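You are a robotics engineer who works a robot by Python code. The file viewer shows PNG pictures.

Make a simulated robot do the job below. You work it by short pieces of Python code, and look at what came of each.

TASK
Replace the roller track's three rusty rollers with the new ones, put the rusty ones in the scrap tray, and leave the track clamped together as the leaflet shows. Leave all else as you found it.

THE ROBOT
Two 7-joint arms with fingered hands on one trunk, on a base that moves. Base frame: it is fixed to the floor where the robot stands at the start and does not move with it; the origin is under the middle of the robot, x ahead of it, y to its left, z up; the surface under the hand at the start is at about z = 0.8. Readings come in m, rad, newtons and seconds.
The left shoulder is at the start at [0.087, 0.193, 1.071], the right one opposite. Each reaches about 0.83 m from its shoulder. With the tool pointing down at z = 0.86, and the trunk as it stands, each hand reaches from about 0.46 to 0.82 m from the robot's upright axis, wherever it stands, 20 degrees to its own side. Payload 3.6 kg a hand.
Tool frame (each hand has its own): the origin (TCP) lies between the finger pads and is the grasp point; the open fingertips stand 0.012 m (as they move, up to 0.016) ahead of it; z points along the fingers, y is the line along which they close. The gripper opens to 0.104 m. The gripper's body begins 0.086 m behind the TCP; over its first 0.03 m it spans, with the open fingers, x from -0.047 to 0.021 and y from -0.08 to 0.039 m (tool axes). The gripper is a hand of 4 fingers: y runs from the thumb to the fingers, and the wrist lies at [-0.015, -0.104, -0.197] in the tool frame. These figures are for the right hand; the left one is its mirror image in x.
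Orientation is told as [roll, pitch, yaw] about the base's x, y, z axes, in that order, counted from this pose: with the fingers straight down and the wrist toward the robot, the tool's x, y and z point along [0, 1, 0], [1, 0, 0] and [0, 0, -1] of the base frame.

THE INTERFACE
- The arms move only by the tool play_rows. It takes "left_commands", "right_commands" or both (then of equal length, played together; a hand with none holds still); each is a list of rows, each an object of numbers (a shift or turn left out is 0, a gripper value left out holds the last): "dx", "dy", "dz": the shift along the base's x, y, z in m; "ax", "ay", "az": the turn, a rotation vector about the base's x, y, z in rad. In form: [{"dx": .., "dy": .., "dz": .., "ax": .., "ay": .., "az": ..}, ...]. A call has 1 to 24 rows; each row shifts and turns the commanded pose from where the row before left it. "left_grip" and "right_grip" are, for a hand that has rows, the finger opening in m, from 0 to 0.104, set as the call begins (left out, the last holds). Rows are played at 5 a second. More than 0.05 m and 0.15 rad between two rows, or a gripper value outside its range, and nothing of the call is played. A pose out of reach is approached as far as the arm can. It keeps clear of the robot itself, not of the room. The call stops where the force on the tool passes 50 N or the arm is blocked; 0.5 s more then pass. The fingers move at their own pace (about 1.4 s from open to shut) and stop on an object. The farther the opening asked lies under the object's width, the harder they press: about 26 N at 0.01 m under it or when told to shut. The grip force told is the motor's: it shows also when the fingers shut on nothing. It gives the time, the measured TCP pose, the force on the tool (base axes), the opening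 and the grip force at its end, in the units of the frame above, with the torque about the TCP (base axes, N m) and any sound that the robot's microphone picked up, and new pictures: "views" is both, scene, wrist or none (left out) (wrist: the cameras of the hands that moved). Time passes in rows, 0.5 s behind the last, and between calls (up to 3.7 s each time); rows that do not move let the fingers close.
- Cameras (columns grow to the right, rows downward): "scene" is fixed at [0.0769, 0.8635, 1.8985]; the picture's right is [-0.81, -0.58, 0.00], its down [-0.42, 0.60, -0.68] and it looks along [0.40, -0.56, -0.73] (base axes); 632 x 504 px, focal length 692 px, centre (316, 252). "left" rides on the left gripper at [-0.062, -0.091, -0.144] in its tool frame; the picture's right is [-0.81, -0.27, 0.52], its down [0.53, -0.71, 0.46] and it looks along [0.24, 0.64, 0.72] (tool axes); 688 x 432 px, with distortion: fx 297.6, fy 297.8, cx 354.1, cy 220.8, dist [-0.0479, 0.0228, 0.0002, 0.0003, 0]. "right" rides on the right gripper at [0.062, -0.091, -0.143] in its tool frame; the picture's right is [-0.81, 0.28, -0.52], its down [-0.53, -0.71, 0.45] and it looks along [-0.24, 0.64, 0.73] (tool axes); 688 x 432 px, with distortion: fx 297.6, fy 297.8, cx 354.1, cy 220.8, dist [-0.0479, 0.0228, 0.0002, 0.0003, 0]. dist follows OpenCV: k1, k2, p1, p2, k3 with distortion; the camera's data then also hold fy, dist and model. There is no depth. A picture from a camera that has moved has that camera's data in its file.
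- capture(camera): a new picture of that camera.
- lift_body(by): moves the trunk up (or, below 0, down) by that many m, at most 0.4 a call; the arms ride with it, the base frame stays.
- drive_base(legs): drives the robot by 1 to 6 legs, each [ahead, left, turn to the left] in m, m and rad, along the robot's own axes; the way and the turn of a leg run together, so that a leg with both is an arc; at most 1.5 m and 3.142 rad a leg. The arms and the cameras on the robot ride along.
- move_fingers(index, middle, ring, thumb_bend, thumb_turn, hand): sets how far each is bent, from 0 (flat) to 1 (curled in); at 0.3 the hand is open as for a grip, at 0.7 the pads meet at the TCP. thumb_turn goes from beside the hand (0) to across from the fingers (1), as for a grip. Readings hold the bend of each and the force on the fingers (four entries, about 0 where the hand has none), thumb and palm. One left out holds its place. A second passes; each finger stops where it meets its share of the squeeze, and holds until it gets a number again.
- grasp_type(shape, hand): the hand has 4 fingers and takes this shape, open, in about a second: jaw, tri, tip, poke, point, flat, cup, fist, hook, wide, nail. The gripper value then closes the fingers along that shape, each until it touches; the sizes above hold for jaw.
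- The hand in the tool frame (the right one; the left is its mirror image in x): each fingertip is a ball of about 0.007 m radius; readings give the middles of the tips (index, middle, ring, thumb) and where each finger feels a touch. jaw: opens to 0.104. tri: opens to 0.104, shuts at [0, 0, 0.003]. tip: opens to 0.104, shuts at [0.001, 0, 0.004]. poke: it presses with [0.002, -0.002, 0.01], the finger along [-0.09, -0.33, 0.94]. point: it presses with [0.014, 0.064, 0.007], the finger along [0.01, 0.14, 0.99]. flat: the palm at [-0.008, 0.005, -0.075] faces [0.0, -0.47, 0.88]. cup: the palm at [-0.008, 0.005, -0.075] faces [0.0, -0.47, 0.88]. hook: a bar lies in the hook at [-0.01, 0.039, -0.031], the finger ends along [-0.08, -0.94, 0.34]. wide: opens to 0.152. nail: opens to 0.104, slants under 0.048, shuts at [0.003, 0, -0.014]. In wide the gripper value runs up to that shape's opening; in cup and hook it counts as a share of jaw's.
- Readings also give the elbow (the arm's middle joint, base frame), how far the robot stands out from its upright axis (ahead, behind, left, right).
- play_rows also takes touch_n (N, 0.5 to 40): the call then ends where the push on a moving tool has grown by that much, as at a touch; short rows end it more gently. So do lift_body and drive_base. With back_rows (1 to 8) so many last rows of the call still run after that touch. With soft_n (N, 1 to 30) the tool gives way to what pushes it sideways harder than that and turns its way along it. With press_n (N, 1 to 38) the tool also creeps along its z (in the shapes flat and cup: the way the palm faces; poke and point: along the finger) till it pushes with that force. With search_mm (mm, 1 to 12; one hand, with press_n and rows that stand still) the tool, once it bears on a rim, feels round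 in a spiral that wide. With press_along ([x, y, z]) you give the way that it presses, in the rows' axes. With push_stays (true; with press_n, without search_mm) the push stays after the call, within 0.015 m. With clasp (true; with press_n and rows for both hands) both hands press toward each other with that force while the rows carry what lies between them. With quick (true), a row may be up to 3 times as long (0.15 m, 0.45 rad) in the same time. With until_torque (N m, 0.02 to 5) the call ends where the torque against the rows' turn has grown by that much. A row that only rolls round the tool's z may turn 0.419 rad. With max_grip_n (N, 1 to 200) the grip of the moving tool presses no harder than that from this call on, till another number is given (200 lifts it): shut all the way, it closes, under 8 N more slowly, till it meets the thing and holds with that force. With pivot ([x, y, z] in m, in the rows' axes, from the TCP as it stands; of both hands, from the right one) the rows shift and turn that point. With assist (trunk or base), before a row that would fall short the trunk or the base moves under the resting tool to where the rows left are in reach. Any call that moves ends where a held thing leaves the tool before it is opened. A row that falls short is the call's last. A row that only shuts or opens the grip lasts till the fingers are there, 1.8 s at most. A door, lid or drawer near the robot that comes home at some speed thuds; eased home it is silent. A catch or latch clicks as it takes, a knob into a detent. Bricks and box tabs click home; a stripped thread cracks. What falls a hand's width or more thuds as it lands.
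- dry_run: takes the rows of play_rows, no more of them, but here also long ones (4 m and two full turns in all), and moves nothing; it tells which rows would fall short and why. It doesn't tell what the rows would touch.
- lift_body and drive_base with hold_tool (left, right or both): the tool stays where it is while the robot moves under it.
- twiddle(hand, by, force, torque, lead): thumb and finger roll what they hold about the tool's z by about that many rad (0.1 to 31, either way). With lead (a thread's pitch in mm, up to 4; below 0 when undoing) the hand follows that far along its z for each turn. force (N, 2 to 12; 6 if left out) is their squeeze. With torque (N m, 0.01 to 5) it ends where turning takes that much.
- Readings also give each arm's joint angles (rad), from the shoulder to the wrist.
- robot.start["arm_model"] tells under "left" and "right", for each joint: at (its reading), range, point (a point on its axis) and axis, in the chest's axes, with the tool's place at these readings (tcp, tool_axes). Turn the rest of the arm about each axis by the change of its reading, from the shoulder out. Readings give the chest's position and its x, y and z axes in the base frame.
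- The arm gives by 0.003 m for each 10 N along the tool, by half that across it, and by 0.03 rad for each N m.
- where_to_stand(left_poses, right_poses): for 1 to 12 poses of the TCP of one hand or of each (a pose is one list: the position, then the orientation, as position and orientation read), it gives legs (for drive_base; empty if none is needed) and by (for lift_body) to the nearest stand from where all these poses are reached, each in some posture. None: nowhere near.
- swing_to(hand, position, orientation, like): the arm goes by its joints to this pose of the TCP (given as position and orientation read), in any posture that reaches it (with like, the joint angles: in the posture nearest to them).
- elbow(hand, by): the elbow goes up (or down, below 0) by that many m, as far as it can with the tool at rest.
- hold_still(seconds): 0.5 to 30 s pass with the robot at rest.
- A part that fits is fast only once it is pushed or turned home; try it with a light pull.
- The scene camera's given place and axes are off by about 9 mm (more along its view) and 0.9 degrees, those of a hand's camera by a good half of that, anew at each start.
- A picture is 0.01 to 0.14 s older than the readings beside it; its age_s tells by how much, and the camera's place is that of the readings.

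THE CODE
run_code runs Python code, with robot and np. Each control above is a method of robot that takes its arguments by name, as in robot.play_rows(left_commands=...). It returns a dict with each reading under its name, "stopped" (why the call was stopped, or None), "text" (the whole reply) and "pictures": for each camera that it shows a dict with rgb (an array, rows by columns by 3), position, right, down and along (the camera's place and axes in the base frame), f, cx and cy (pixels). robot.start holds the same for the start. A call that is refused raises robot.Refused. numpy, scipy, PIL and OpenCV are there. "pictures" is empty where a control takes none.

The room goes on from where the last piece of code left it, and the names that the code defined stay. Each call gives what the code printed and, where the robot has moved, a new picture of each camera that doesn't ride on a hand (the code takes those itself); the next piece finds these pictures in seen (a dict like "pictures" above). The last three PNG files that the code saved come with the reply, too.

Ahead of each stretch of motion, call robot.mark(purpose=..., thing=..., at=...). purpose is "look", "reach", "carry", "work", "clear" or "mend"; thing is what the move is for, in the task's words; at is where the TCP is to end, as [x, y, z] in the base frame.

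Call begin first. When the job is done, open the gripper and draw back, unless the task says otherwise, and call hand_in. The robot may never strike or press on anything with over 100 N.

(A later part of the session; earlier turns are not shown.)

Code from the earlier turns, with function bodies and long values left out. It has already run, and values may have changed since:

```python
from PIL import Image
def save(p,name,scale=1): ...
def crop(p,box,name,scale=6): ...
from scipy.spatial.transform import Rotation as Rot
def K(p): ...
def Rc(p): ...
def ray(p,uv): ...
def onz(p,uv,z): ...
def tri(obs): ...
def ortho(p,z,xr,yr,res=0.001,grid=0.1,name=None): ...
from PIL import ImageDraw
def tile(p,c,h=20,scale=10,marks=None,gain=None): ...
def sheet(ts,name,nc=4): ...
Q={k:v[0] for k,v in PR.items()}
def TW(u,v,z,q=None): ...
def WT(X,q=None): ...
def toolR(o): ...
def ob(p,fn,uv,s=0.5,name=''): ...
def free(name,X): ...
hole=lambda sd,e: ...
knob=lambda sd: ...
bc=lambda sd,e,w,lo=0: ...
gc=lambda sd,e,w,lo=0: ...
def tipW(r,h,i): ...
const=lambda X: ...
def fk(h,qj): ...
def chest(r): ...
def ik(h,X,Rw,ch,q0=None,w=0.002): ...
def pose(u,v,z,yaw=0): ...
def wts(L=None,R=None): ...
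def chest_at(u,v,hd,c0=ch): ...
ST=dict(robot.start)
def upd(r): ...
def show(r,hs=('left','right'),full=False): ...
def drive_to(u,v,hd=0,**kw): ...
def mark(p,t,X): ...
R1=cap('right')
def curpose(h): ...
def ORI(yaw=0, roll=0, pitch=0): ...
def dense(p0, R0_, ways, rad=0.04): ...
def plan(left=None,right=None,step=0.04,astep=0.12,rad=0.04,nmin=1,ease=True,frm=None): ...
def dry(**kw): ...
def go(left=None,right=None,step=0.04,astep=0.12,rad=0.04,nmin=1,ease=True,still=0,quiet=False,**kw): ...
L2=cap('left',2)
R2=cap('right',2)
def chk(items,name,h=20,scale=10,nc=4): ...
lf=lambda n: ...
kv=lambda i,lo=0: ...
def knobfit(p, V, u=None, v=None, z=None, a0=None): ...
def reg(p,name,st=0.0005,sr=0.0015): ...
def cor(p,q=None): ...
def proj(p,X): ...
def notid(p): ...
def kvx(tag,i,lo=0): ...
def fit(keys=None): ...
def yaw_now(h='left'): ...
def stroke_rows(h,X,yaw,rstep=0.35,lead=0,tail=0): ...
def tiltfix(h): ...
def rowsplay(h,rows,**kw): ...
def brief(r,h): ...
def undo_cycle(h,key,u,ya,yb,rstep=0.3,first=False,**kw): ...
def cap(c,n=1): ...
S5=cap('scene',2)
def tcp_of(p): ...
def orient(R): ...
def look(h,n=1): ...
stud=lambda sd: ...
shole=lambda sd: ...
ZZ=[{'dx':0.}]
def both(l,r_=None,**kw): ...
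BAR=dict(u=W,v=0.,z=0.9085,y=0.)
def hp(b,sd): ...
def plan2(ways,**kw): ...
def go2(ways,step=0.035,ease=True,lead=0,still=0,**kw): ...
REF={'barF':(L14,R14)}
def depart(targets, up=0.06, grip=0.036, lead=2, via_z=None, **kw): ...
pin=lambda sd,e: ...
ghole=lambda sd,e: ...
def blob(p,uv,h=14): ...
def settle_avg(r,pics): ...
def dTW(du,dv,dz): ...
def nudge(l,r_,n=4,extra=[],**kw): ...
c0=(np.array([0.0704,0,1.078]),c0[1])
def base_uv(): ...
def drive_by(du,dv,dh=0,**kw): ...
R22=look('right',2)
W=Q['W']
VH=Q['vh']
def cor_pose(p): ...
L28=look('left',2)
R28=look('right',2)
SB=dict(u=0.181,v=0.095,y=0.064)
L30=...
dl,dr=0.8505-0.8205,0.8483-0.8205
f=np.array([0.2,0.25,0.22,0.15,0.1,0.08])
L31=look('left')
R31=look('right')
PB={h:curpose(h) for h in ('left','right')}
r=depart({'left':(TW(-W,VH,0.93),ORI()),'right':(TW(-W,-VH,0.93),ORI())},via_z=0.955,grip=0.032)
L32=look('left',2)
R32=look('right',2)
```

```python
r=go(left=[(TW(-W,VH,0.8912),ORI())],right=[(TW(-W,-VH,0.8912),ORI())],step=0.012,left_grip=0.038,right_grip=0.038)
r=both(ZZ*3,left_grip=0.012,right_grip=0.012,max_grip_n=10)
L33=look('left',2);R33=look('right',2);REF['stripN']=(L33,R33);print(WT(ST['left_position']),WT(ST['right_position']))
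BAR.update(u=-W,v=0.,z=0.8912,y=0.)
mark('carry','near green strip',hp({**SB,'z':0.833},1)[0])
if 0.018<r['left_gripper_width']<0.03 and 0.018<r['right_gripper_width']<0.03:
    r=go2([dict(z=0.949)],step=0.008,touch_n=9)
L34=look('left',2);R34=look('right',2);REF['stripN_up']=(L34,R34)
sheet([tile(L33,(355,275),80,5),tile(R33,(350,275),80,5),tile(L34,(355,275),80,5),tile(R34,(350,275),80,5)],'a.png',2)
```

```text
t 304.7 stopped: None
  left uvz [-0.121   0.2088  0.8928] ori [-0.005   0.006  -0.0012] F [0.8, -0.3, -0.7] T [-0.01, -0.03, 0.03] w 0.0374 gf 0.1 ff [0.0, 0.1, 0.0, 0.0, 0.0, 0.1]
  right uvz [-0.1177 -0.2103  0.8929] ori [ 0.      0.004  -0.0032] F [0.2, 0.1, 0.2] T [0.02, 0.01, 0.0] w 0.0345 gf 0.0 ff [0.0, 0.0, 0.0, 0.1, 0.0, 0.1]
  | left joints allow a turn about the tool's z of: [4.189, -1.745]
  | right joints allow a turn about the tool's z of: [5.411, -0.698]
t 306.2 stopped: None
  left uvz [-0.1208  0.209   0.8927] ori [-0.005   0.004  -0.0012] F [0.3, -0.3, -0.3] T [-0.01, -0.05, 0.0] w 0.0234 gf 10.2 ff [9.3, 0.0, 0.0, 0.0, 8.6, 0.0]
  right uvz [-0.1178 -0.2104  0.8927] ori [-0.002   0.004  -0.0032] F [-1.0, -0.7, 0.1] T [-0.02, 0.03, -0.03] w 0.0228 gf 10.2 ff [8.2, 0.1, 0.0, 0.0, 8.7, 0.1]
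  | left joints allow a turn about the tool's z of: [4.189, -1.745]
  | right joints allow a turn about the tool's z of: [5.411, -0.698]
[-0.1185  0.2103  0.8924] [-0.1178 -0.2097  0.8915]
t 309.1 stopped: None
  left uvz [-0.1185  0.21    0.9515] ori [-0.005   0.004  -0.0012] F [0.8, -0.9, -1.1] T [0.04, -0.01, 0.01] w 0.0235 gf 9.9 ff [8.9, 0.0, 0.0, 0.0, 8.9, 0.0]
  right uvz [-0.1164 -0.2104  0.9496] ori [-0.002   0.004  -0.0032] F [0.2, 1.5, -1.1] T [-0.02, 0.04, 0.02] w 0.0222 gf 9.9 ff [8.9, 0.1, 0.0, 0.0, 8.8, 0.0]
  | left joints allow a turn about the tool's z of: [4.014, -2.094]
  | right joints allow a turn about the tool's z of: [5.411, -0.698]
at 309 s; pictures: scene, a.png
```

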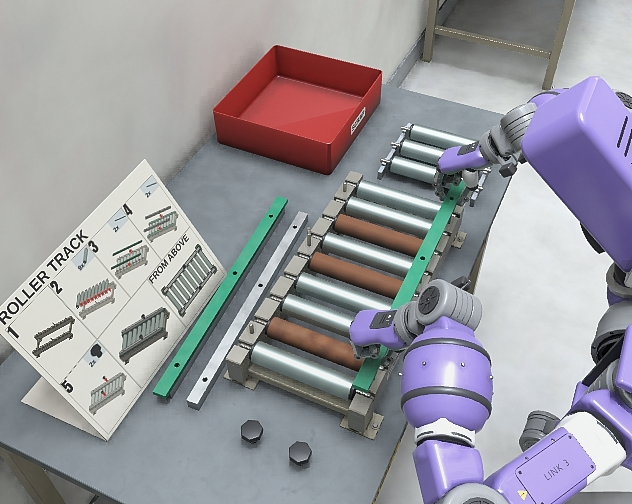

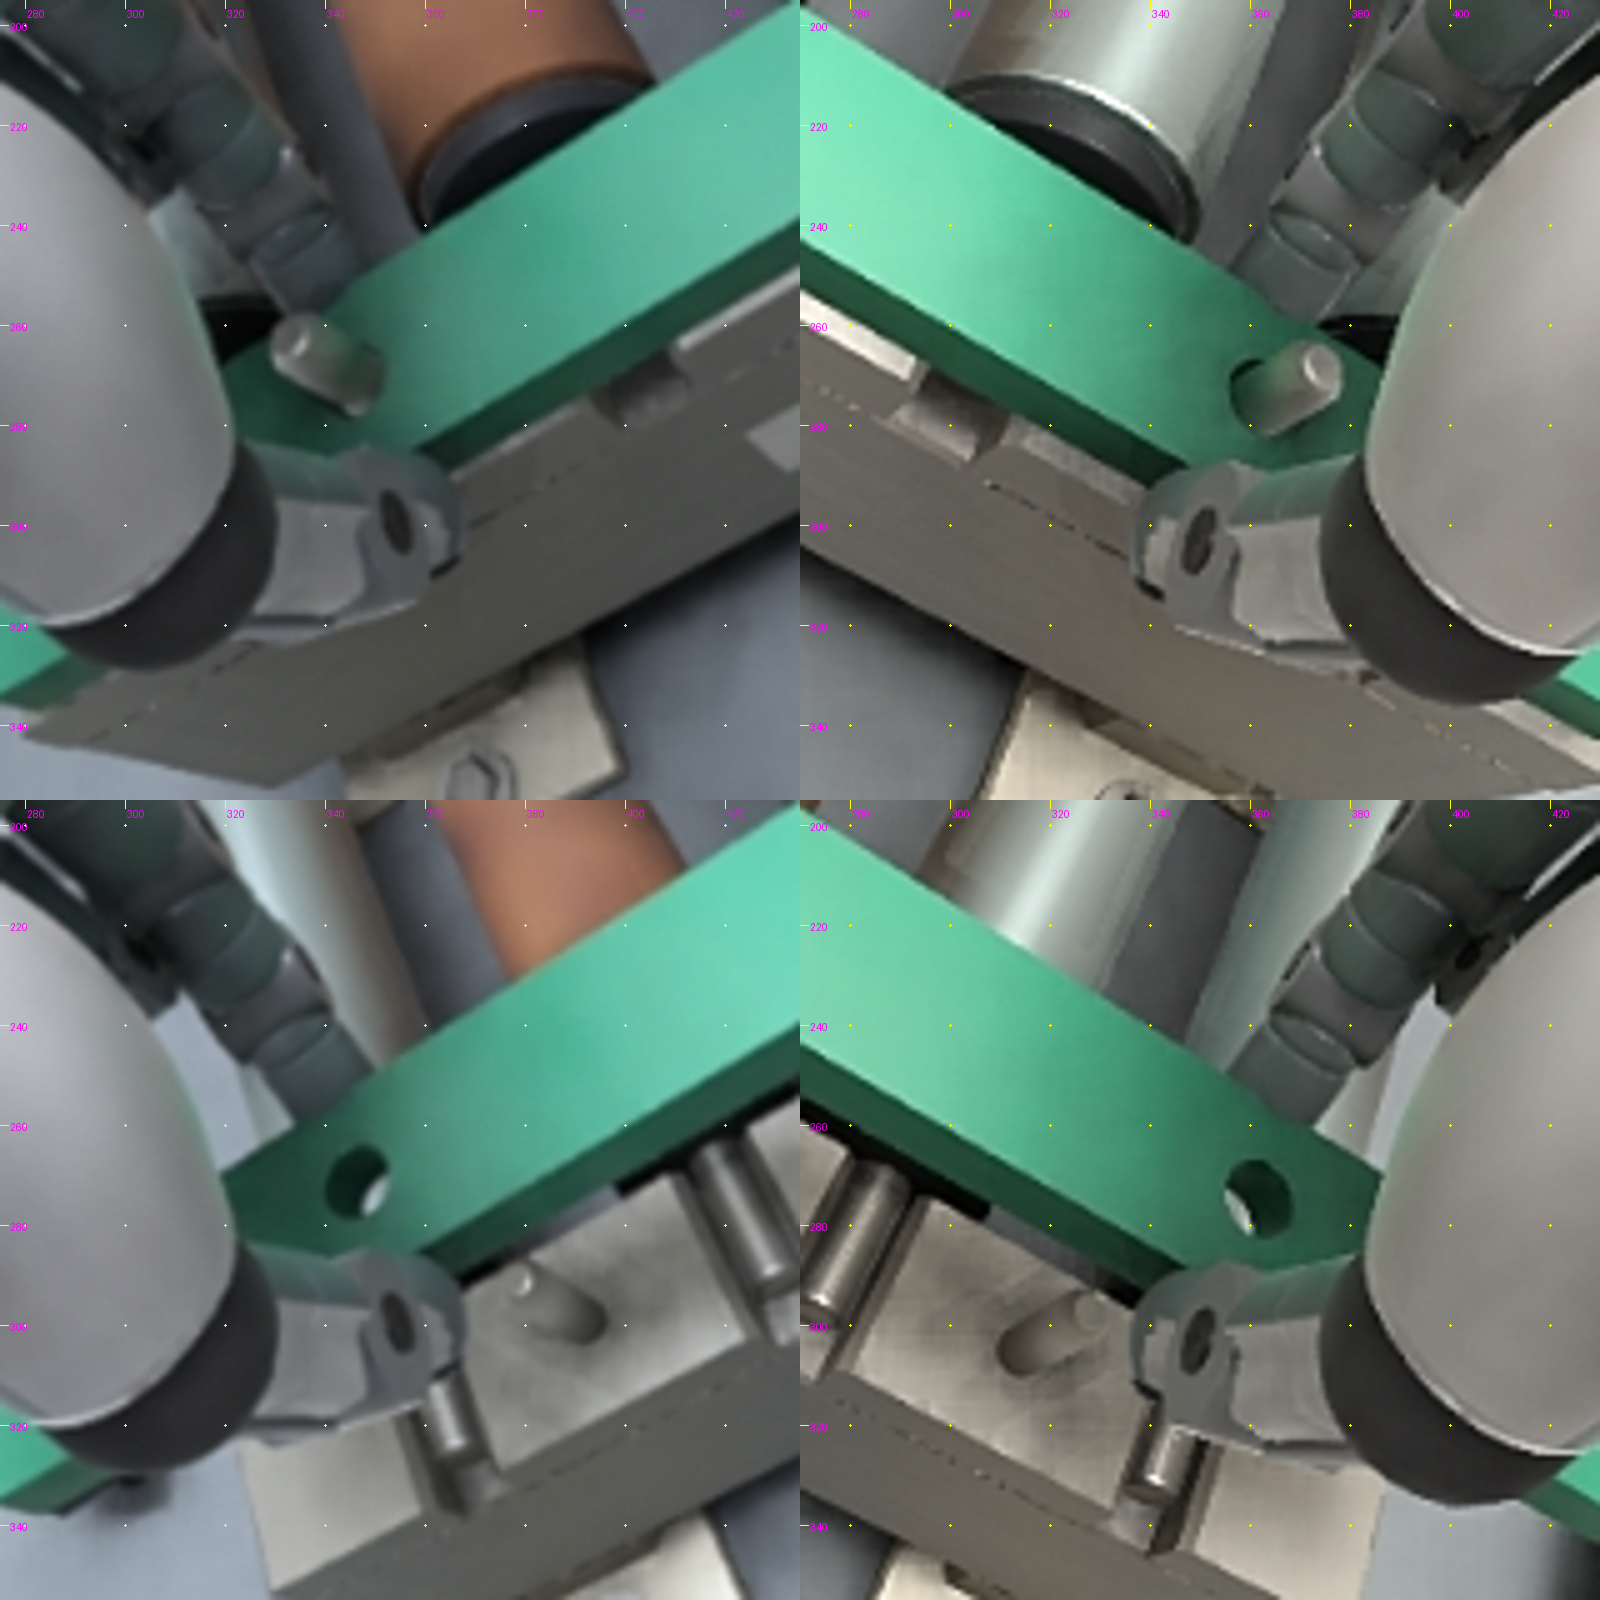

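```python
r=go2([dict(u=-0.09,v=0.01,y=0.006,z=0.963,r=0.02),dict(u=0.1805,v=0.095,y=0.062,z=0.963,r=0.04),dict(z=0.845)],still=1)
L35=look('left');R35=look('right');settle_avg(r,[L35,R35])
dl=WT(PB['left'][0])-WT(ST['left_position']); dr=WT(PB['right'][0])-WT(ST['right_position']); print(dl,dr)
dl=[dl[0]-0.0005,0,0.8345-ST['left_position'][2]];dr=[dr[0],0,0.834-ST['right_position'][2]]
if max(abs(dl[0]),abs(dr[0]))<0.006:
    r=nudge(dl,dr,n=4,extra=[dict(dz=-0.001)]*3,touch_n=2.5)
L36=look('left');R36=look('right')
sheet([tile(L35,(355,275),80,5),tile(R35,(350,275),80,5),tile(L36,(355,275),80,5),tile(R36,(350,275),80,5)],'a.png',2);print(WT(ST['left_position']),WT(ST['right_position']))
```

```text
t 312.6 stopped: None
  left uvz [0.1632 0.3058 0.8465] ori [0.     0.005  0.0588] F [1.2, -1.5, -0.7] T [0.0, -0.03, -0.02] w 0.0235 gf 9.8 ff [8.9, 0.0, 0.0, 0.0, 8.7, 0.0]
  right uvz [ 0.1941 -0.1152  0.8445] ori [-0.004   0.004   0.0538] F [-0.1, 1.7, -0.4] T [0.01, 0.01, -0.02] w 0.0221 gf 9.9 ff [9.3, 0.0, 0.0, 0.0, 9.4, 0.0]
  | left joints allow a turn about the tool's z of: [0.698, -1.222]
  | right joints allow a turn about the tool's z of: [0.698, -0.175]
[ 0.0035  0.0002 -0.0265] [-0.0014 -0.001  -0.0244]
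t 314.8 stopped: stopped in row 7 (right hand): the force on the tool changed by as much as was asked; the commanded pose now lies on the row's line, as far along as the tool got
  left uvz [0.1669 0.3051 0.8334] ori [0.     0.005  0.0588] F [0.1, 0.0, -0.1] T [0.01, 0.0, -0.01] w 0.0232 gf 9.7 ff [9.3, 0.0, 0.1, 0.0, 9.1, 0.0]
  right uvz [ 0.1947 -0.115   0.8335] ori [-0.004   0.004   0.0538] F [0.5, 0.2, 1.0] T [-0.03, -0.01, -0.03] w 0.0221 gf 9.9 ff [9.5, 0.1, 0.0, 0.1, 9.4, 0.0]
  | left joints allow a turn about the tool's z of: [0.698, -1.047]
  | right joints allow a turn about the tool's z of: [0.698, -0.175]
  | stopped in row 7 (right hand): the force on the tool changed by as much as was asked; the commanded pose now lies on the row's line, as far along as the tool got
[0.168  0.3044 0.8335] [ 0.1943 -0.1148  0.833 ]
at 315 s; pictures: scene, a.png
```

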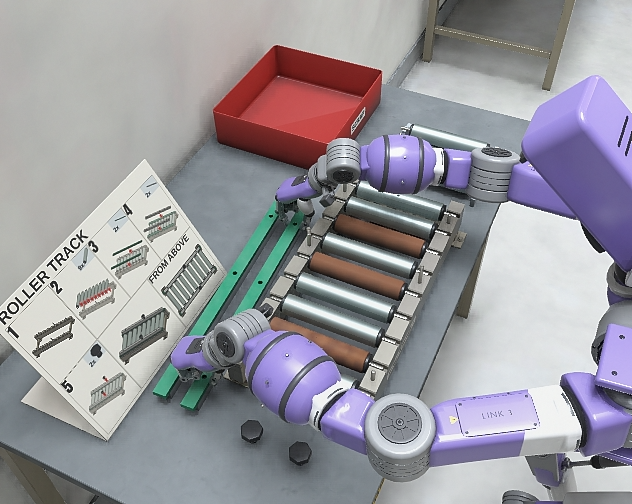

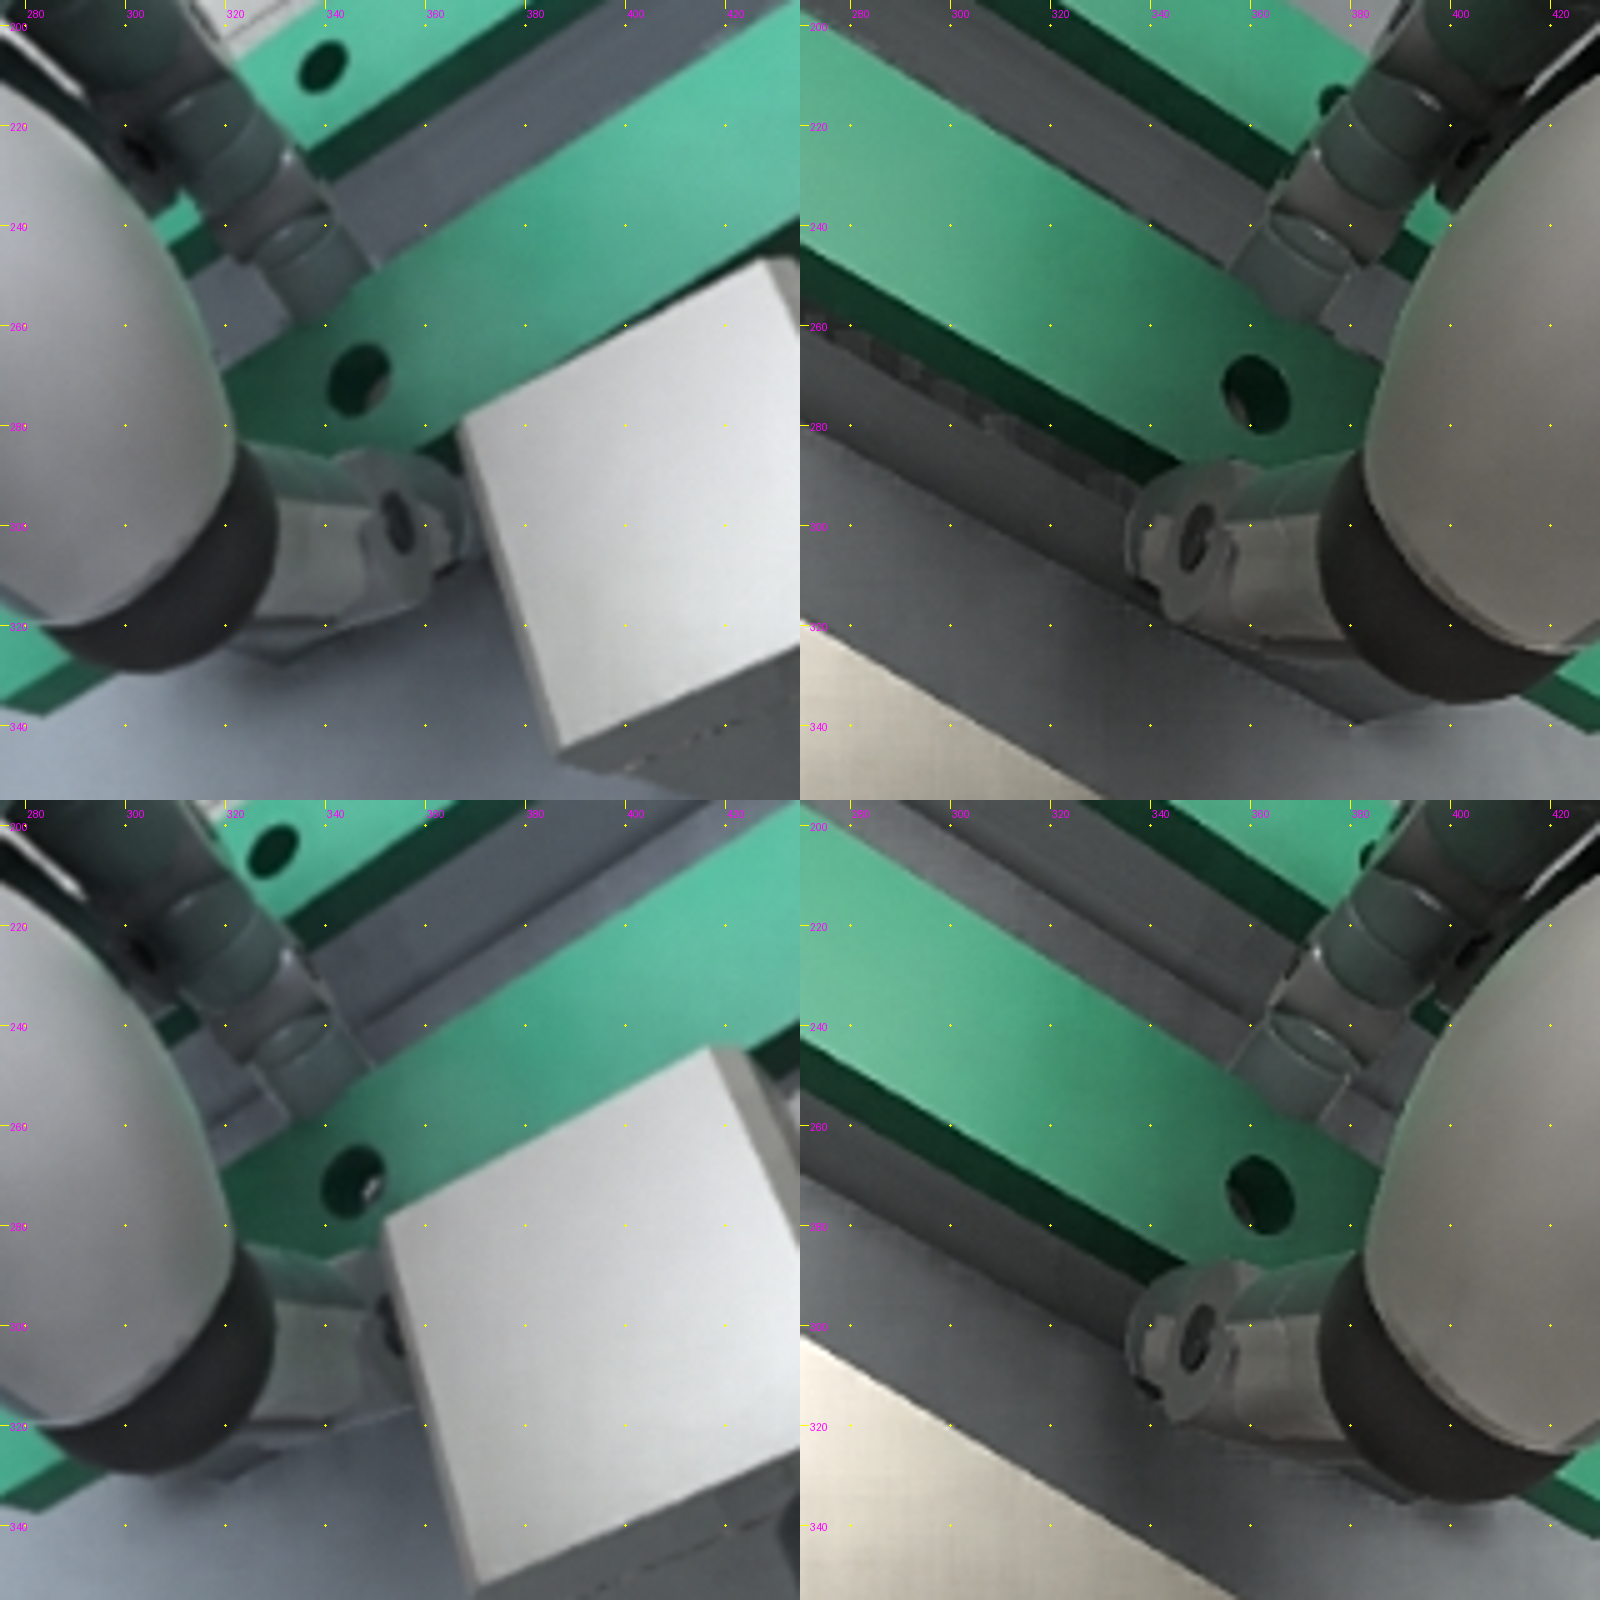

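```python
PB2={h:curpose(h) for h in ('left','right')}
S6=cap('scene',3)
def circ(u,v,z,R,n=24):
    a=np.linspace(0,2*np.pi,n,endpoint=False); return np.array([TW(u,v+R*np.cos(t),z+R*np.sin(t)) for t in a])
def overlay(p,pts,box,name=None,scale=4):
    im=Image.fromarray(p['rgb']).crop(box); im=im.resize((im.width*scale,im.height*scale),Image.BICUBIC); d=ImageDraw.Draw(im)
    for uv in proj(cor(p),np.array(pts)).reshape(-1,2):
        X,Y=(uv[0]-box[0])*scale,(uv[1]-box[1])*scale; d.ellipse([X-1.5,Y-1.5,X+1.5,Y+1.5],fill=(255,0,0))
    if name: im.save(name)
    return im
sheet([tile(R22,c,20,10) for c in [(364,395),(412,420),(368,372),(455,420)]]+[tile(R1,c,20,10) for c in [(400,370),(432,385),(461,400),(395,385)]]+[tile(S5,c,20,10) for c in [(483,185),(493,155),(392,160),(408,135)]],'a.png')
pts=np.concatenate([circ(u,v,0.877,0.02) for v in (0,-0.06,-0.12,-0.18,-0.24) for u in (-0.1,0.1)])
overlay(R32,pts,(0,0,450,380),'b.png',3)
pts=np.concatenate([circ(u,v,0.877,0.02) for v in (0.24,0.18) for u in (0.1,)]+[circ(u,v,0.877,0.004,12) for v in (0.24,0.18) for u in (0.128,)])
overlay(L30,pts,(340,140,688,432),'c.png',4)
```

```text
at 315 s; pictures: a.png, b.png, c.png
```

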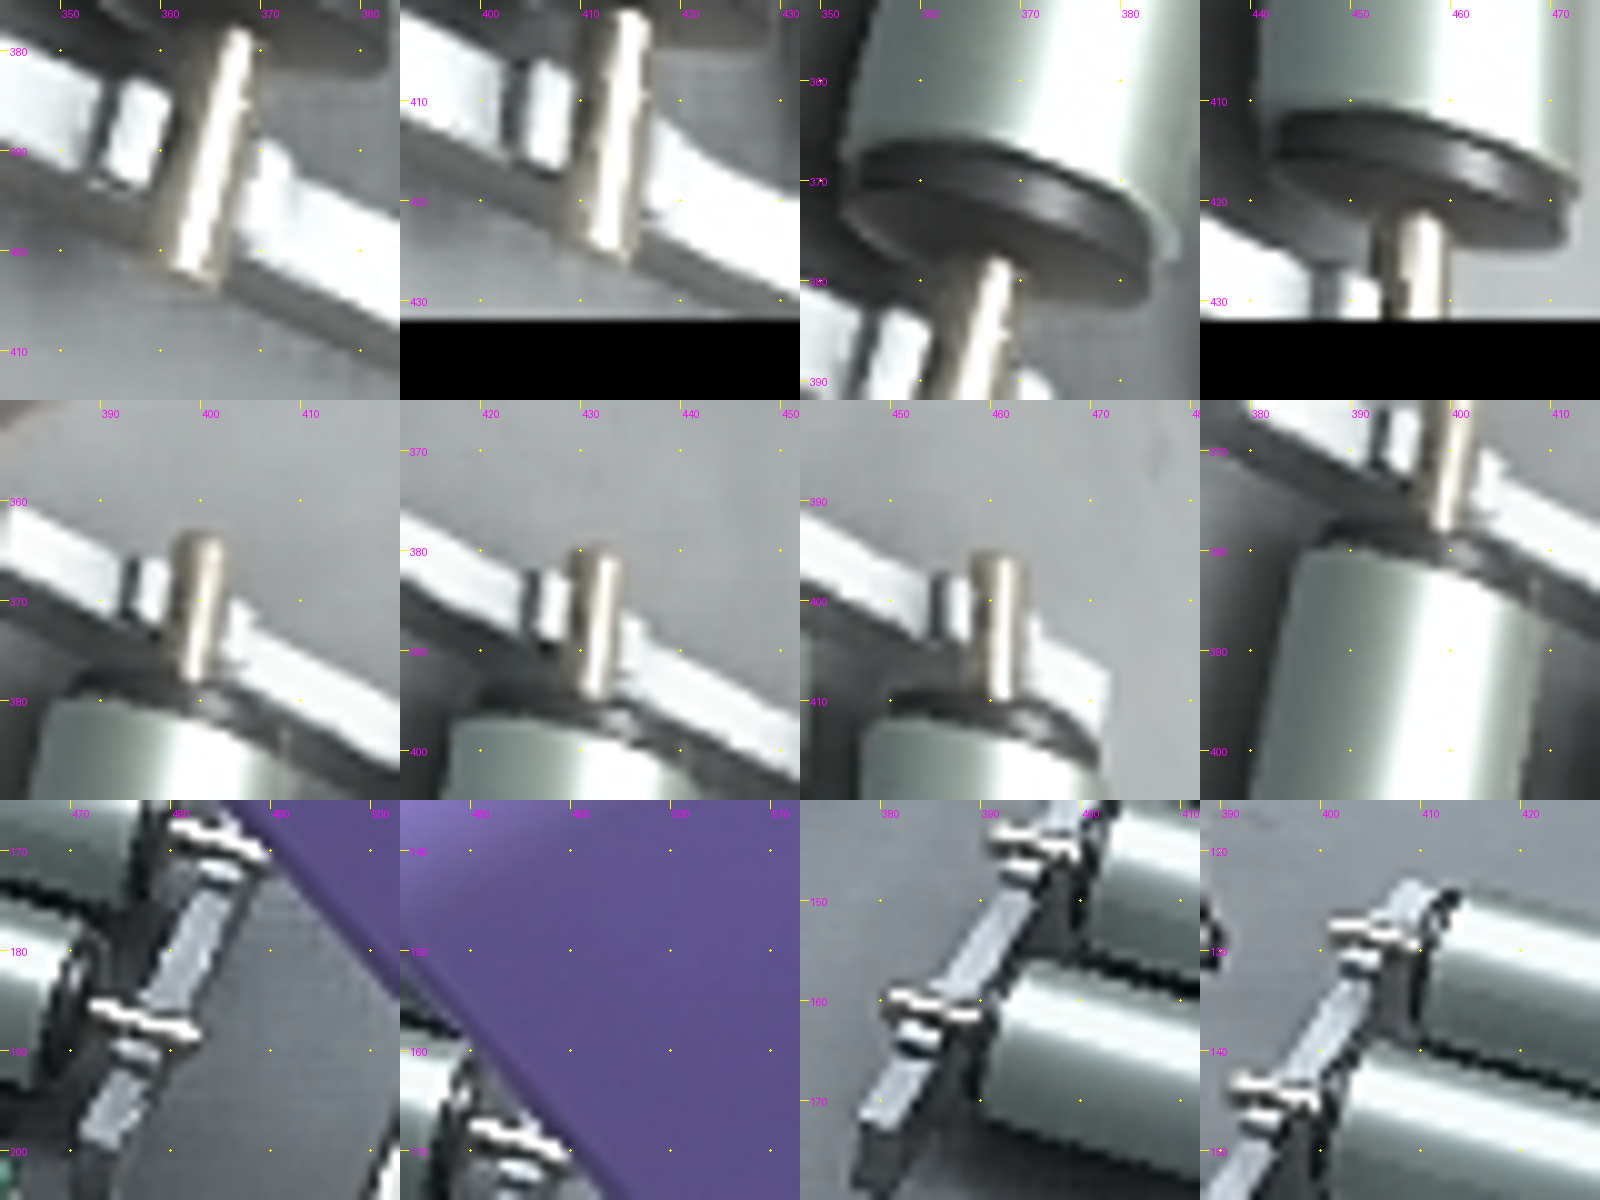

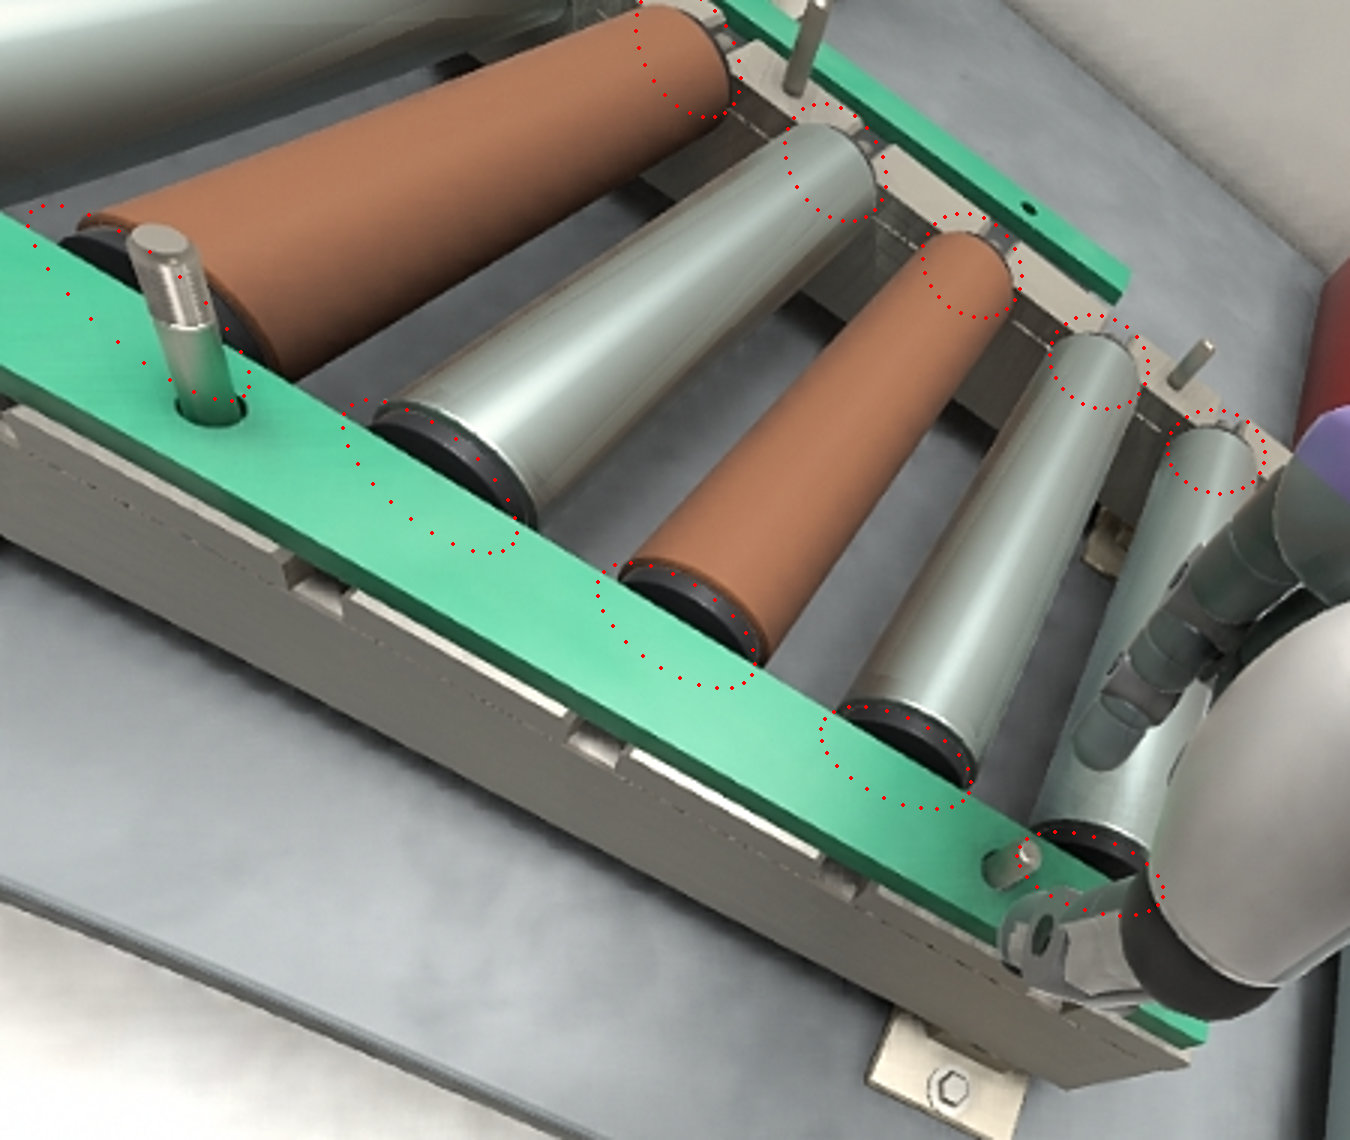

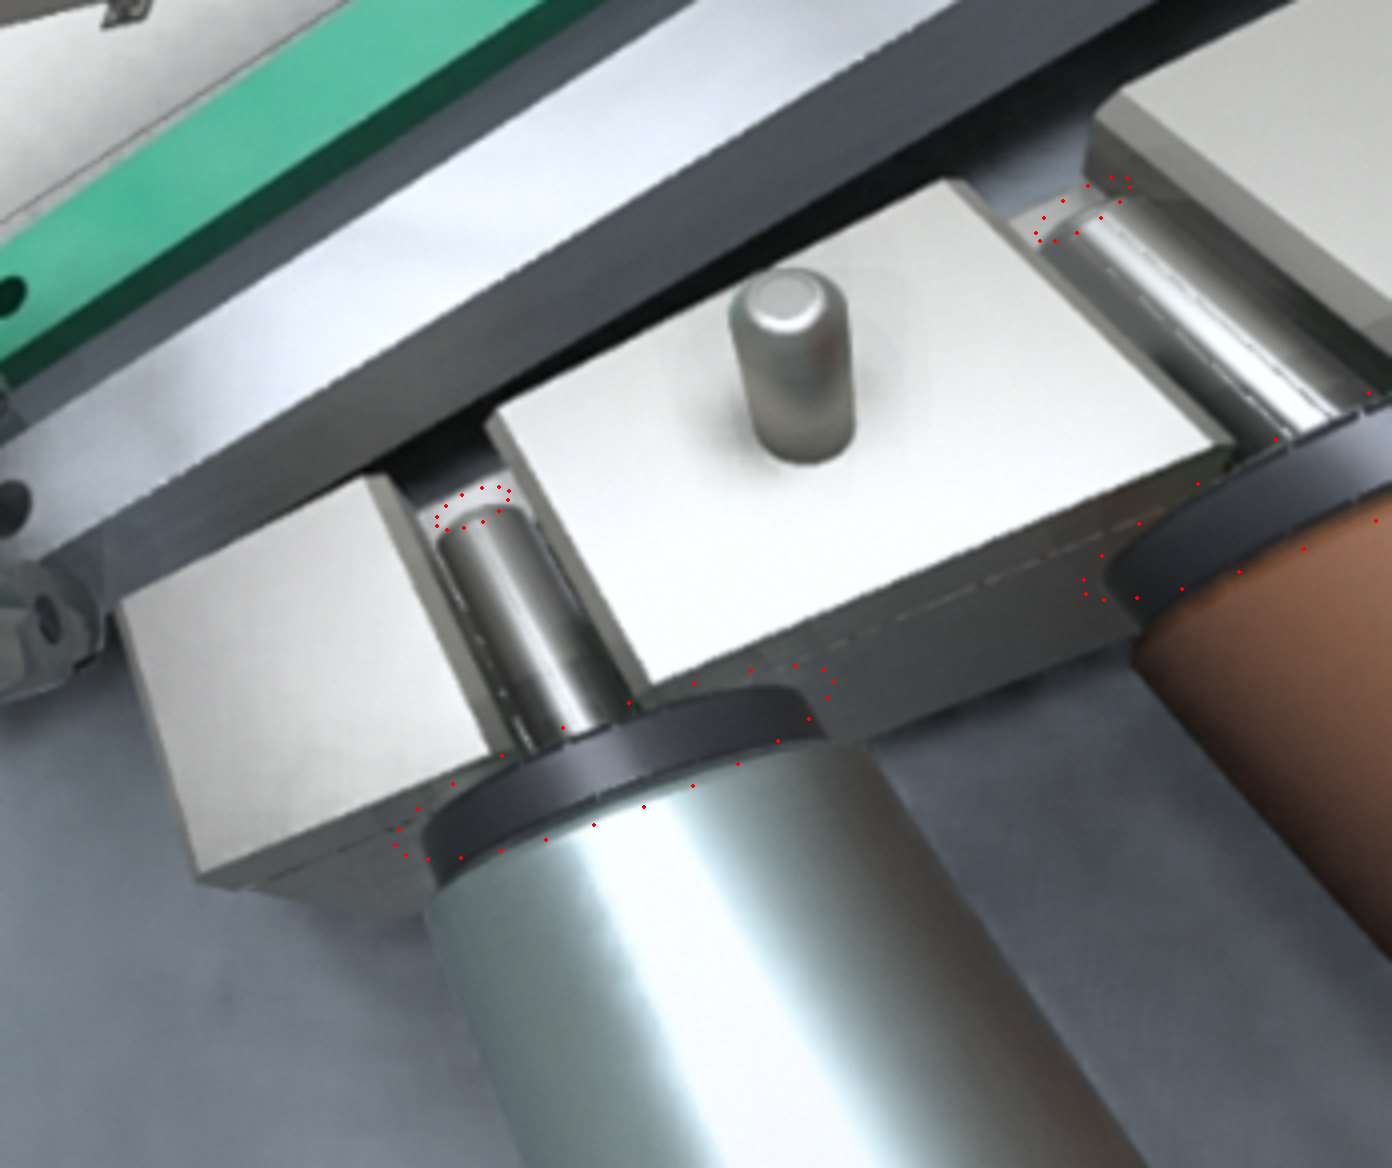

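```python
for a in [[(R22,(363,402)),(S5,(483,188.3))],[(R22,(412,424.5)),(S5,(489.5,170.3))],[(R1,(400,364.5)),(S5,(380.5,159.5))],[(R1,(431.5,380.5)),(S5,(391,143.3))],[(R1,(461,396)),(S5,(401,127.5))]]:
    X,e=tri([(cor(p),uv) for p,uv in a]); print(WT(X),e)
for a in [[(S6,(329,143.5)),(R2,(358,264)),(L2,(662,32))],[(S6,(213.5,110)),(R2,(403.5,124)),(R22,(425,68))],[(S6,(382,70.5)),(R2,(545.5,375))]]:
    X,e=tri([(cor(p),uv) for p,uv in a]); print('tray',WT(X),e)
qr=np.array(ST['right_joint angles'])
def test(ub,vb,hd,poses,h='right',q0=None):
    c=chest_at(ub,vb,hd,c0); out=[]
    for u,v,z,y in poses:
        qj,e,er=ik(h,TW(u,v,z),ORI(y),c,q0 if q0 is not None else [1.9,0.6,-1.1,1.5,-2.4,1.8,-1.0]); out.append('%s(%.1f,%.1f,%.1f,%.1f)'%('ok' if e<0.001 else 'X%.3f'%e,qj[1],qj[3],qj[4],qj[5]))
    print(ub,vb,hd,' '.join(out))
H=-np.pi/2
poses=[(0,0,.878,H),(0,-.12,.878,H),(0,-.12,.97,H),(0,-.39,.83,H),(0,-.53,.83,H),(0,-.39,.97,H),(.365,-.43,.83,H),(.30,-.49,.83,0),(.40,-.49,.83,0),(.34,-.47,.96,-.7)]
for s in [(-.45,-.15,0),(-.42,-.2,0),(-.40,-.15,-.3),(-.42,-.1,-.3),(-.42,-.05,-.5),(-.38,-.15,0),(-.36,-.2,-.3)]: test(*s,poses)
for s in [(-.57,.02,0),(-.5,.1,0),(-.5,.2,0),(-.5,.1,-.3)]: test(*s,[(0,.18,.878,H),(0,.18,.97,H),(0,0,.878,H)])
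```

```text
[-0.1463 -0.3988  0.8346] [array([-0.3,  0.8]), array([-0.3, -0.2])]
[-0.1436 -0.4713  0.8302] [array([ 0.4, -0.8]), array([0.3, 0.2])]
[ 0.1034 -0.3963  0.8345] [array([ 0.2, -0.4]), array([0.3, 0.2])]
[ 0.1041 -0.4667  0.8332] [array([ 0., -0.]), array([0., 0.])]
[ 0.1047 -0.539   0.8315] [array([ 0., -0.]), array([0., 0.])]
tray [ 0.209  -0.3267  0.8978] [array([-0.2,  0.2]), array([ 0.4, -2.4]), array([5. , 0.6])]
tray [ 0.5176 -0.3251  0.8989] [array([0. , 0.8]), array([ 0.5, -0.1]), array([ 0.4, -0.2])]
tray [ 0.2053 -0.6478  0.906 ] [array([-0.5,  0.4]), array([1.2, 0.9])]
-0.45 -0.15 0 X0.014(-0.4,1.1,-1.4,2.0) ok(-0.1,1.5,-1.4,2.0) ok(-0.1,1.4,-1.1,2.0) ok(0.8,2.1,-1.8,2.0) ok(1.2,2.1,-2.1,2.0) ok(0.8,2.0,-1.4,2.0) X0.074(0.1,0.2,-2.5,1.4) X0.001(0.6,0.7,-1.7,0.9) X0.058(0.4,0.4,-1.6,0.7) X0.014(0.2,0.2,-2.4,1.2)
-0.42 -0.2 0 X0.041(-0.4,1.2,-1.4,2.0) ok(-0.2,1.4,-1.3,2.0) ok(-0.2,1.4,-1.1,2.0) ok(0.7,2.1,-1.7,2.0) ok(1.1,2.2,-2.0,2.0) ok(0.6,2.1,-1.3,2.0) X0.055(-0.0,0.2,-2.5,1.5) ok(0.7,1.1,-2.1,1.1) X0.029(0.4,0.4,-1.6,0.8) ok(0.3,0.6,-2.4,1.4)
-0.4 -0.15 -0.3 X0.079(-0.4,1.4,-1.5,2.0) X0.002(-0.4,1.4,-1.4,2.0) ok(-0.4,1.3,-1.1,2.0) ok(0.4,2.0,-1.8,2.0) ok(0.8,2.0,-2.1,2.0) ok(0.4,2.0,-1.4,2.0) X0.081(-0.3,0.2,-2.5,1.4) X0.002(0.3,0.7,-1.6,0.8) X0.062(0.1,0.4,-1.6,0.7) X0.020(-0.1,0.2,-2.4,1.2)
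-0.42 -0.1 -0.3 X0.048(-0.4,1.4,-1.5,2.0) ok(-0.3,1.5,-1.4,2.0) ok(-0.3,1.4,-1.2,2.0) ok(0.6,2.0,-1.9,2.0) ok(0.9,1.9,-2.3,2.0) ok(0.5,1.9,-1.6,2.0) X0.095(-0.2,0.2,-2.5,1.4) X0.024(0.3,0.7,-1.6,0.8) X0.085(0.1,0.4,-1.6,0.6) X0.038(-0.1,0.2,-2.4,1.1)
-0.42 -0.05 -0.5 X0.062(-0.4,1.5,-1.6,2.0) ok(-0.3,1.5,-1.6,2.0) ok(-0.3,1.4,-1.3,2.0) ok(0.4,1.8,-2.1,2.0) ok(0.6,1.6,-2.4,1.9) ok(0.4,1.7,-1.7,2.0) X0.127(-0.3,0.2,-2.5,1.3) X0.059(0.1,0.6,-1.6,0.7) X0.127(-0.0,0.4,-1.6,0.6) X0.074(-0.2,0.2,-2.3,1.0)
-0.38 -0.15 0 X0.009(-0.4,1.3,-1.3,2.0) ok(-0.0,1.7,-1.3,2.0) ok(-0.0,1.7,-1.0,2.0) ok(0.9,2.3,-1.7,2.0) ok(1.4,2.3,-2.1,2.0) ok(0.8,2.3,-1.3,2.0) X0.027(0.1,0.2,-2.5,1.6) ok(0.9,1.3,-2.1,1.1) X0.016(0.6,0.6,-1.6,0.8) ok(0.6,1.0,-2.3,1.5)
-0.36 -0.2 -0.3 X0.108(-0.4,1.5,-1.4,1.9) X0.030(-0.4,1.5,-1.4,2.0) X0.026(-0.4,1.5,-1.1,2.0) ok(0.3,2.1,-1.6,2.0) ok(0.8,2.2,-1.9,2.0) ok(0.3,2.1,-1.3,2.0) X0.057(-0.3,0.2,-2.5,1.5) ok(0.4,1.1,-2.1,1.1) X0.027(0.0,0.4,-1.6,0.8) ok(-0.0,0.6,-2.4,1.4)
-0.57 0.02 0 X0.049(-0.4,0.7,-1.8,2.0) X0.053(-0.4,0.7,-1.5,2.0) ok(-0.0,1.1,-1.6,2.0)
-0.5 0.1 0 ok(-0.3,1.0,-1.4,2.0) ok(-0.3,1.0,-1.1,2.0) ok(0.3,1.7,-1.6,2.0)
-0.5 0.2 0 ok(0.1,1.5,-1.5,2.0) ok(0.0,1.4,-1.3,2.0) ok(0.6,1.8,-1.7,2.0)
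-0.5 0.1 -0.3 X0.051(-0.4,1.2,-1.7,2.0) X0.053(-0.4,1.1,-1.4,2.0) ok(-0.1,1.3,-1.7,2.0)
at 315 s; pictures: none, as the robot has not moved
```

```python
def test(ub,vb,hd,poses,h='right',q0=[1.9,0.6,-1.1,1.5,1.0,-1.5,-0.3]):
    c=chest_at(ub,vb,hd,c0); out=[]
    for u,v,z,y,*t in poses:
        qj,e,er=ik(h,TW(u,v,z),ORI(y,pitch=-t[0] if t else 0),c,q0); out.append('%s(%.1f,%.1f,%.1f,%.1f)'%('ok' if e<0.001 else 'X%.3f'%e,qj[1],qj[3],qj[5],qj[6]))
    print(ub,vb,hd,' '.join(out))
H=np.pi/2
print(ORI(0,pitch=-0.25)[:,2])
poses=[(0,.18,.878,H),(0,.18,.96,H),(0,0,.878,H),(0,-.12,.878,H),(-.02,-.397,.83,H),(-.02,-.54,.83,H),(.28,-.475,.824,0),(.34,-.475,.824,0,.15),(.40,-.475,.824,0,.25),(.40,-.475,.96,0,.25)]
for s in [(-.42,-.12,0),(-.40,-.12,0),(-.40,-.08,0),(-.40,-.16,0.15),(-.38,-.12,0),(-.38,-.08,0),(-.38,-.16,0.15),(-.38,-.2,0.25)]: test(*s,poses)
```

```text
[ 0.2437  0.0426 -0.9689]
-0.42 -0.12 0 ok(-0.3,1.2,-1.3,-0.2) ok(-0.4,1.2,-1.4,-0.1) ok(0.2,1.9,-1.4,-0.1) ok(0.6,2.1,-1.4,-0.3) ok(1.4,2.0,-1.2,-1.2) ok(1.5,1.6,-1.5,-1.6) ok(0.8,1.1,-1.1,0.2) ok(0.6,0.8,-0.9,0.1) X0.009(0.4,0.2,-0.6,-0.4) X0.007(0.4,0.2,-0.8,-0.3)
-0.4 -0.12 0 ok(-0.3,1.3,-1.3,-0.1) ok(-0.4,1.3,-1.4,-0.1) ok(0.2,1.9,-1.4,-0.0) ok(0.6,2.1,-1.4,-0.2) ok(1.5,2.0,-1.2,-1.2) ok(1.6,1.6,-1.4,-1.6) ok(0.8,1.2,-1.1,0.3) ok(0.7,1.0,-0.9,0.2) ok(0.5,0.5,-0.7,-0.1) ok(0.5,0.6,-0.9,-0.1)
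-0.4 -0.08 0 ok(-0.2,1.5,-1.4,-0.1) ok(-0.2,1.5,-1.5,-0.0) ok(0.4,2.0,-1.4,-0.1) ok(0.7,2.2,-1.4,-0.3) ok(1.6,1.9,-1.2,-1.3) ok(1.6,1.5,-1.5,-1.7) ok(0.9,1.1,-1.1,0.1) ok(0.7,0.9,-0.9,0.0) X0.005(0.4,0.2,-0.7,-0.5) X0.003(0.4,0.2,-0.9,-0.4)
-0.4 -0.16 0.15 ok(-0.2,1.3,-1.3,-0.0) ok(-0.3,1.3,-1.4,-0.0) ok(0.3,2.0,-1.4,0.1) ok(0.7,2.2,-1.4,-0.1) ok(1.7,2.2,-1.1,-1.1) ok(1.8,1.8,-1.4,-1.6) ok(1.1,1.5,-1.1,0.4) ok(0.9,1.3,-1.0,0.4) ok(0.8,0.9,-0.8,0.2) ok(0.8,1.0,-1.1,0.2)
-0.38 -0.12 0 ok(-0.3,1.4,-1.3,-0.0) ok(-0.4,1.4,-1.4,0.0) ok(0.2,2.0,-1.4,0.0) ok(0.6,2.2,-1.4,-0.1) ok(1.6,2.1,-1.2,-1.2) ok(1.7,1.7,-1.4,-1.6) ok(0.9,1.4,-1.1,0.3) ok(0.8,1.2,-1.0,0.2) ok(0.6,0.8,-0.8,0.0) ok(0.6,0.8,-1.0,0.0)
-0.38 -0.08 0 ok(-0.2,1.6,-1.4,0.0) ok(-0.2,1.5,-1.5,0.0) ok(0.4,2.1,-1.4,-0.0) ok(0.8,2.2,-1.4,-0.2) ok(1.6,2.0,-1.2,-1.3) ok(1.6,1.5,-1.5,-1.7) ok(0.9,1.3,-1.1,0.2) ok(0.8,1.0,-0.9,0.1) ok(0.6,0.6,-0.7,-0.2) ok(0.6,0.6,-1.0,-0.1)
-0.38 -0.16 0.15 ok(-0.2,1.4,-1.3,0.0) ok(-0.3,1.3,-1.4,0.1) ok(0.3,2.0,-1.4,0.1) ok(0.7,2.3,-1.4,0.0) ok(1.8,2.3,-1.1,-1.1) ok(1.9,1.9,-1.4,-1.6) ok(1.2,1.6,-1.1,0.5) ok(1.0,1.4,-1.0,0.4) ok(0.8,1.1,-0.8,0.3) ok(0.9,1.1,-1.1,0.2)
-0.38 -0.2 0.25 ok(-0.2,1.3,-1.3,0.0) ok(-0.3,1.2,-1.4,0.1) ok(0.3,2.0,-1.4,0.2) ok(0.7,2.3,-1.4,0.1) ok(1.9,2.4,-1.0,-1.0) ok(2.0,2.0,-1.4,-1.5) ok(1.3,1.7,-1.1,0.7) ok(1.2,1.5,-1.0,0.6) ok(1.0,1.3,-0.9,0.5) ok(1.0,1.3,-1.1,0.4)
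at 315 s; pictures: none, as the robot has not moved
```

```python
La=look('left');Ra=look('right'); print(WT(ST['left_position']),WT(ST['right_position']),base_uv())
for s in [(-.41,-.15,0.2),(-.40,-.16,0.2),(-.42,-.15,0.2)]: test(*s,poses)
SR=(-0.405,-0.155,0.2)
def pre_drive(X,R,stand):
    # pose now that the drive to stand turns into X,R
    (ub,vb),hd=base_uv(); d=WT(X)[:2]-stand[:2]; a=hd-stand[2]; c,s=np.cos(a),np.sin(a)
    return TW(ub+c*d[0]-s*d[1],vb+s*d[0]+c*d[1],X[2]),Rot.from_euler('z',a).as_matrix()@R
XL,RL=pre_drive(TW(-0.07,0.41,1.03),ORI(0.2),np.array(SR)); XR,RR=pre_drive(TW(0,-0.12,1.02),ORI(H),np.array(SR))
print(WT(XL),WT(XR),orient(RR))
ws={}
for h,X,R in (('left',XL,RL),('right',TW(0.0,-0.16,1.05),ORI(0.3))):
    p,_=curpose(h); ws[h]=[(np.r_[p[:2],0.97],None,0.05),(X,R)]
rows=plan(**ws)
for k in rows: rows[k]=ZZ*2+rows[k]
print(len(rows['left_commands']),robot.dry_run(**rows)['text'])
qsw,e,er=ik('right',XR,RR,chest(ST),[1.9,0.6,-1.1,1.5,1.0,-1.5,-0.3]); print(qsw,e,ST['right_joint angles'])
```

```text
[0.168  0.3044 0.8335] [ 0.1943 -0.1148  0.833 ] (array([-0.5692,  0.0233]), np.float64(0.00019417840187871405))
-0.41 -0.15 0.2 ok(-0.2,1.4,-1.3,-0.0) ok(-0.2,1.3,-1.4,0.0) ok(0.4,2.0,-1.4,0.0) ok(0.8,2.2,-1.3,-0.1) ok(1.8,2.2,-1.1,-1.2) ok(1.9,1.7,-1.4,-1.6) ok(1.2,1.4,-1.1,0.4) ok(1.0,1.2,-0.9,0.3) ok(0.8,0.9,-0.8,0.1) ok(0.8,0.9,-1.0,0.1)
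-0.4 -0.16 0.2 ok(-0.2,1.4,-1.3,0.0) ok(-0.2,1.3,-1.4,0.0) ok(0.4,2.0,-1.4,0.1) ok(0.8,2.3,-1.3,-0.0) ok(1.8,2.2,-1.1,-1.1) ok(1.9,1.8,-1.4,-1.6) ok(1.2,1.5,-1.1,0.5) ok(1.0,1.3,-0.9,0.4) ok(0.9,1.0,-0.8,0.2) ok(0.9,1.0,-1.1,0.2)
-0.42 -0.15 0.2 ok(-0.2,1.4,-1.3,-0.1) ok(-0.2,1.3,-1.4,-0.0) ok(0.4,2.0,-1.4,0.0) ok(0.8,2.2,-1.3,-0.1) ok(1.7,2.1,-1.1,-1.2) ok(1.8,1.7,-1.4,-1.6) ok(1.1,1.4,-1.1,0.4) ok(1.0,1.2,-0.9,0.3) ok(0.8,0.8,-0.7,0.1) ok(0.8,0.8,-1.0,0.1)
[-0.1287  0.5106  1.03  ] [-0.1653 -0.0228  1.02  ] [0.     0.     1.5442]
16 every row is in reach
left fingertips at the last pose, as now bent (base frame): [[0.328, 0.579, 1.026], [0.307, 0.585, 1.088], [0.303, 0.6, 1.096], [0.293, 0.573, 1.028]]
right fingertips at the last pose, as now bent (base frame): [[0.567, -0.055, 1.047], [0.554, -0.071, 1.11], [0.561, -0.088, 1.117], [0.536, -0.071, 1.048]]
[ 1.9612  0.6811 -0.7943  2.1176  1.7448 -1.5578  0.0598] 1.811579607988889e-05 [1.943, 0.286, -1.161, 0.785, -2.229, 1.065, -2.704]
at 315 s; pictures: scene
```

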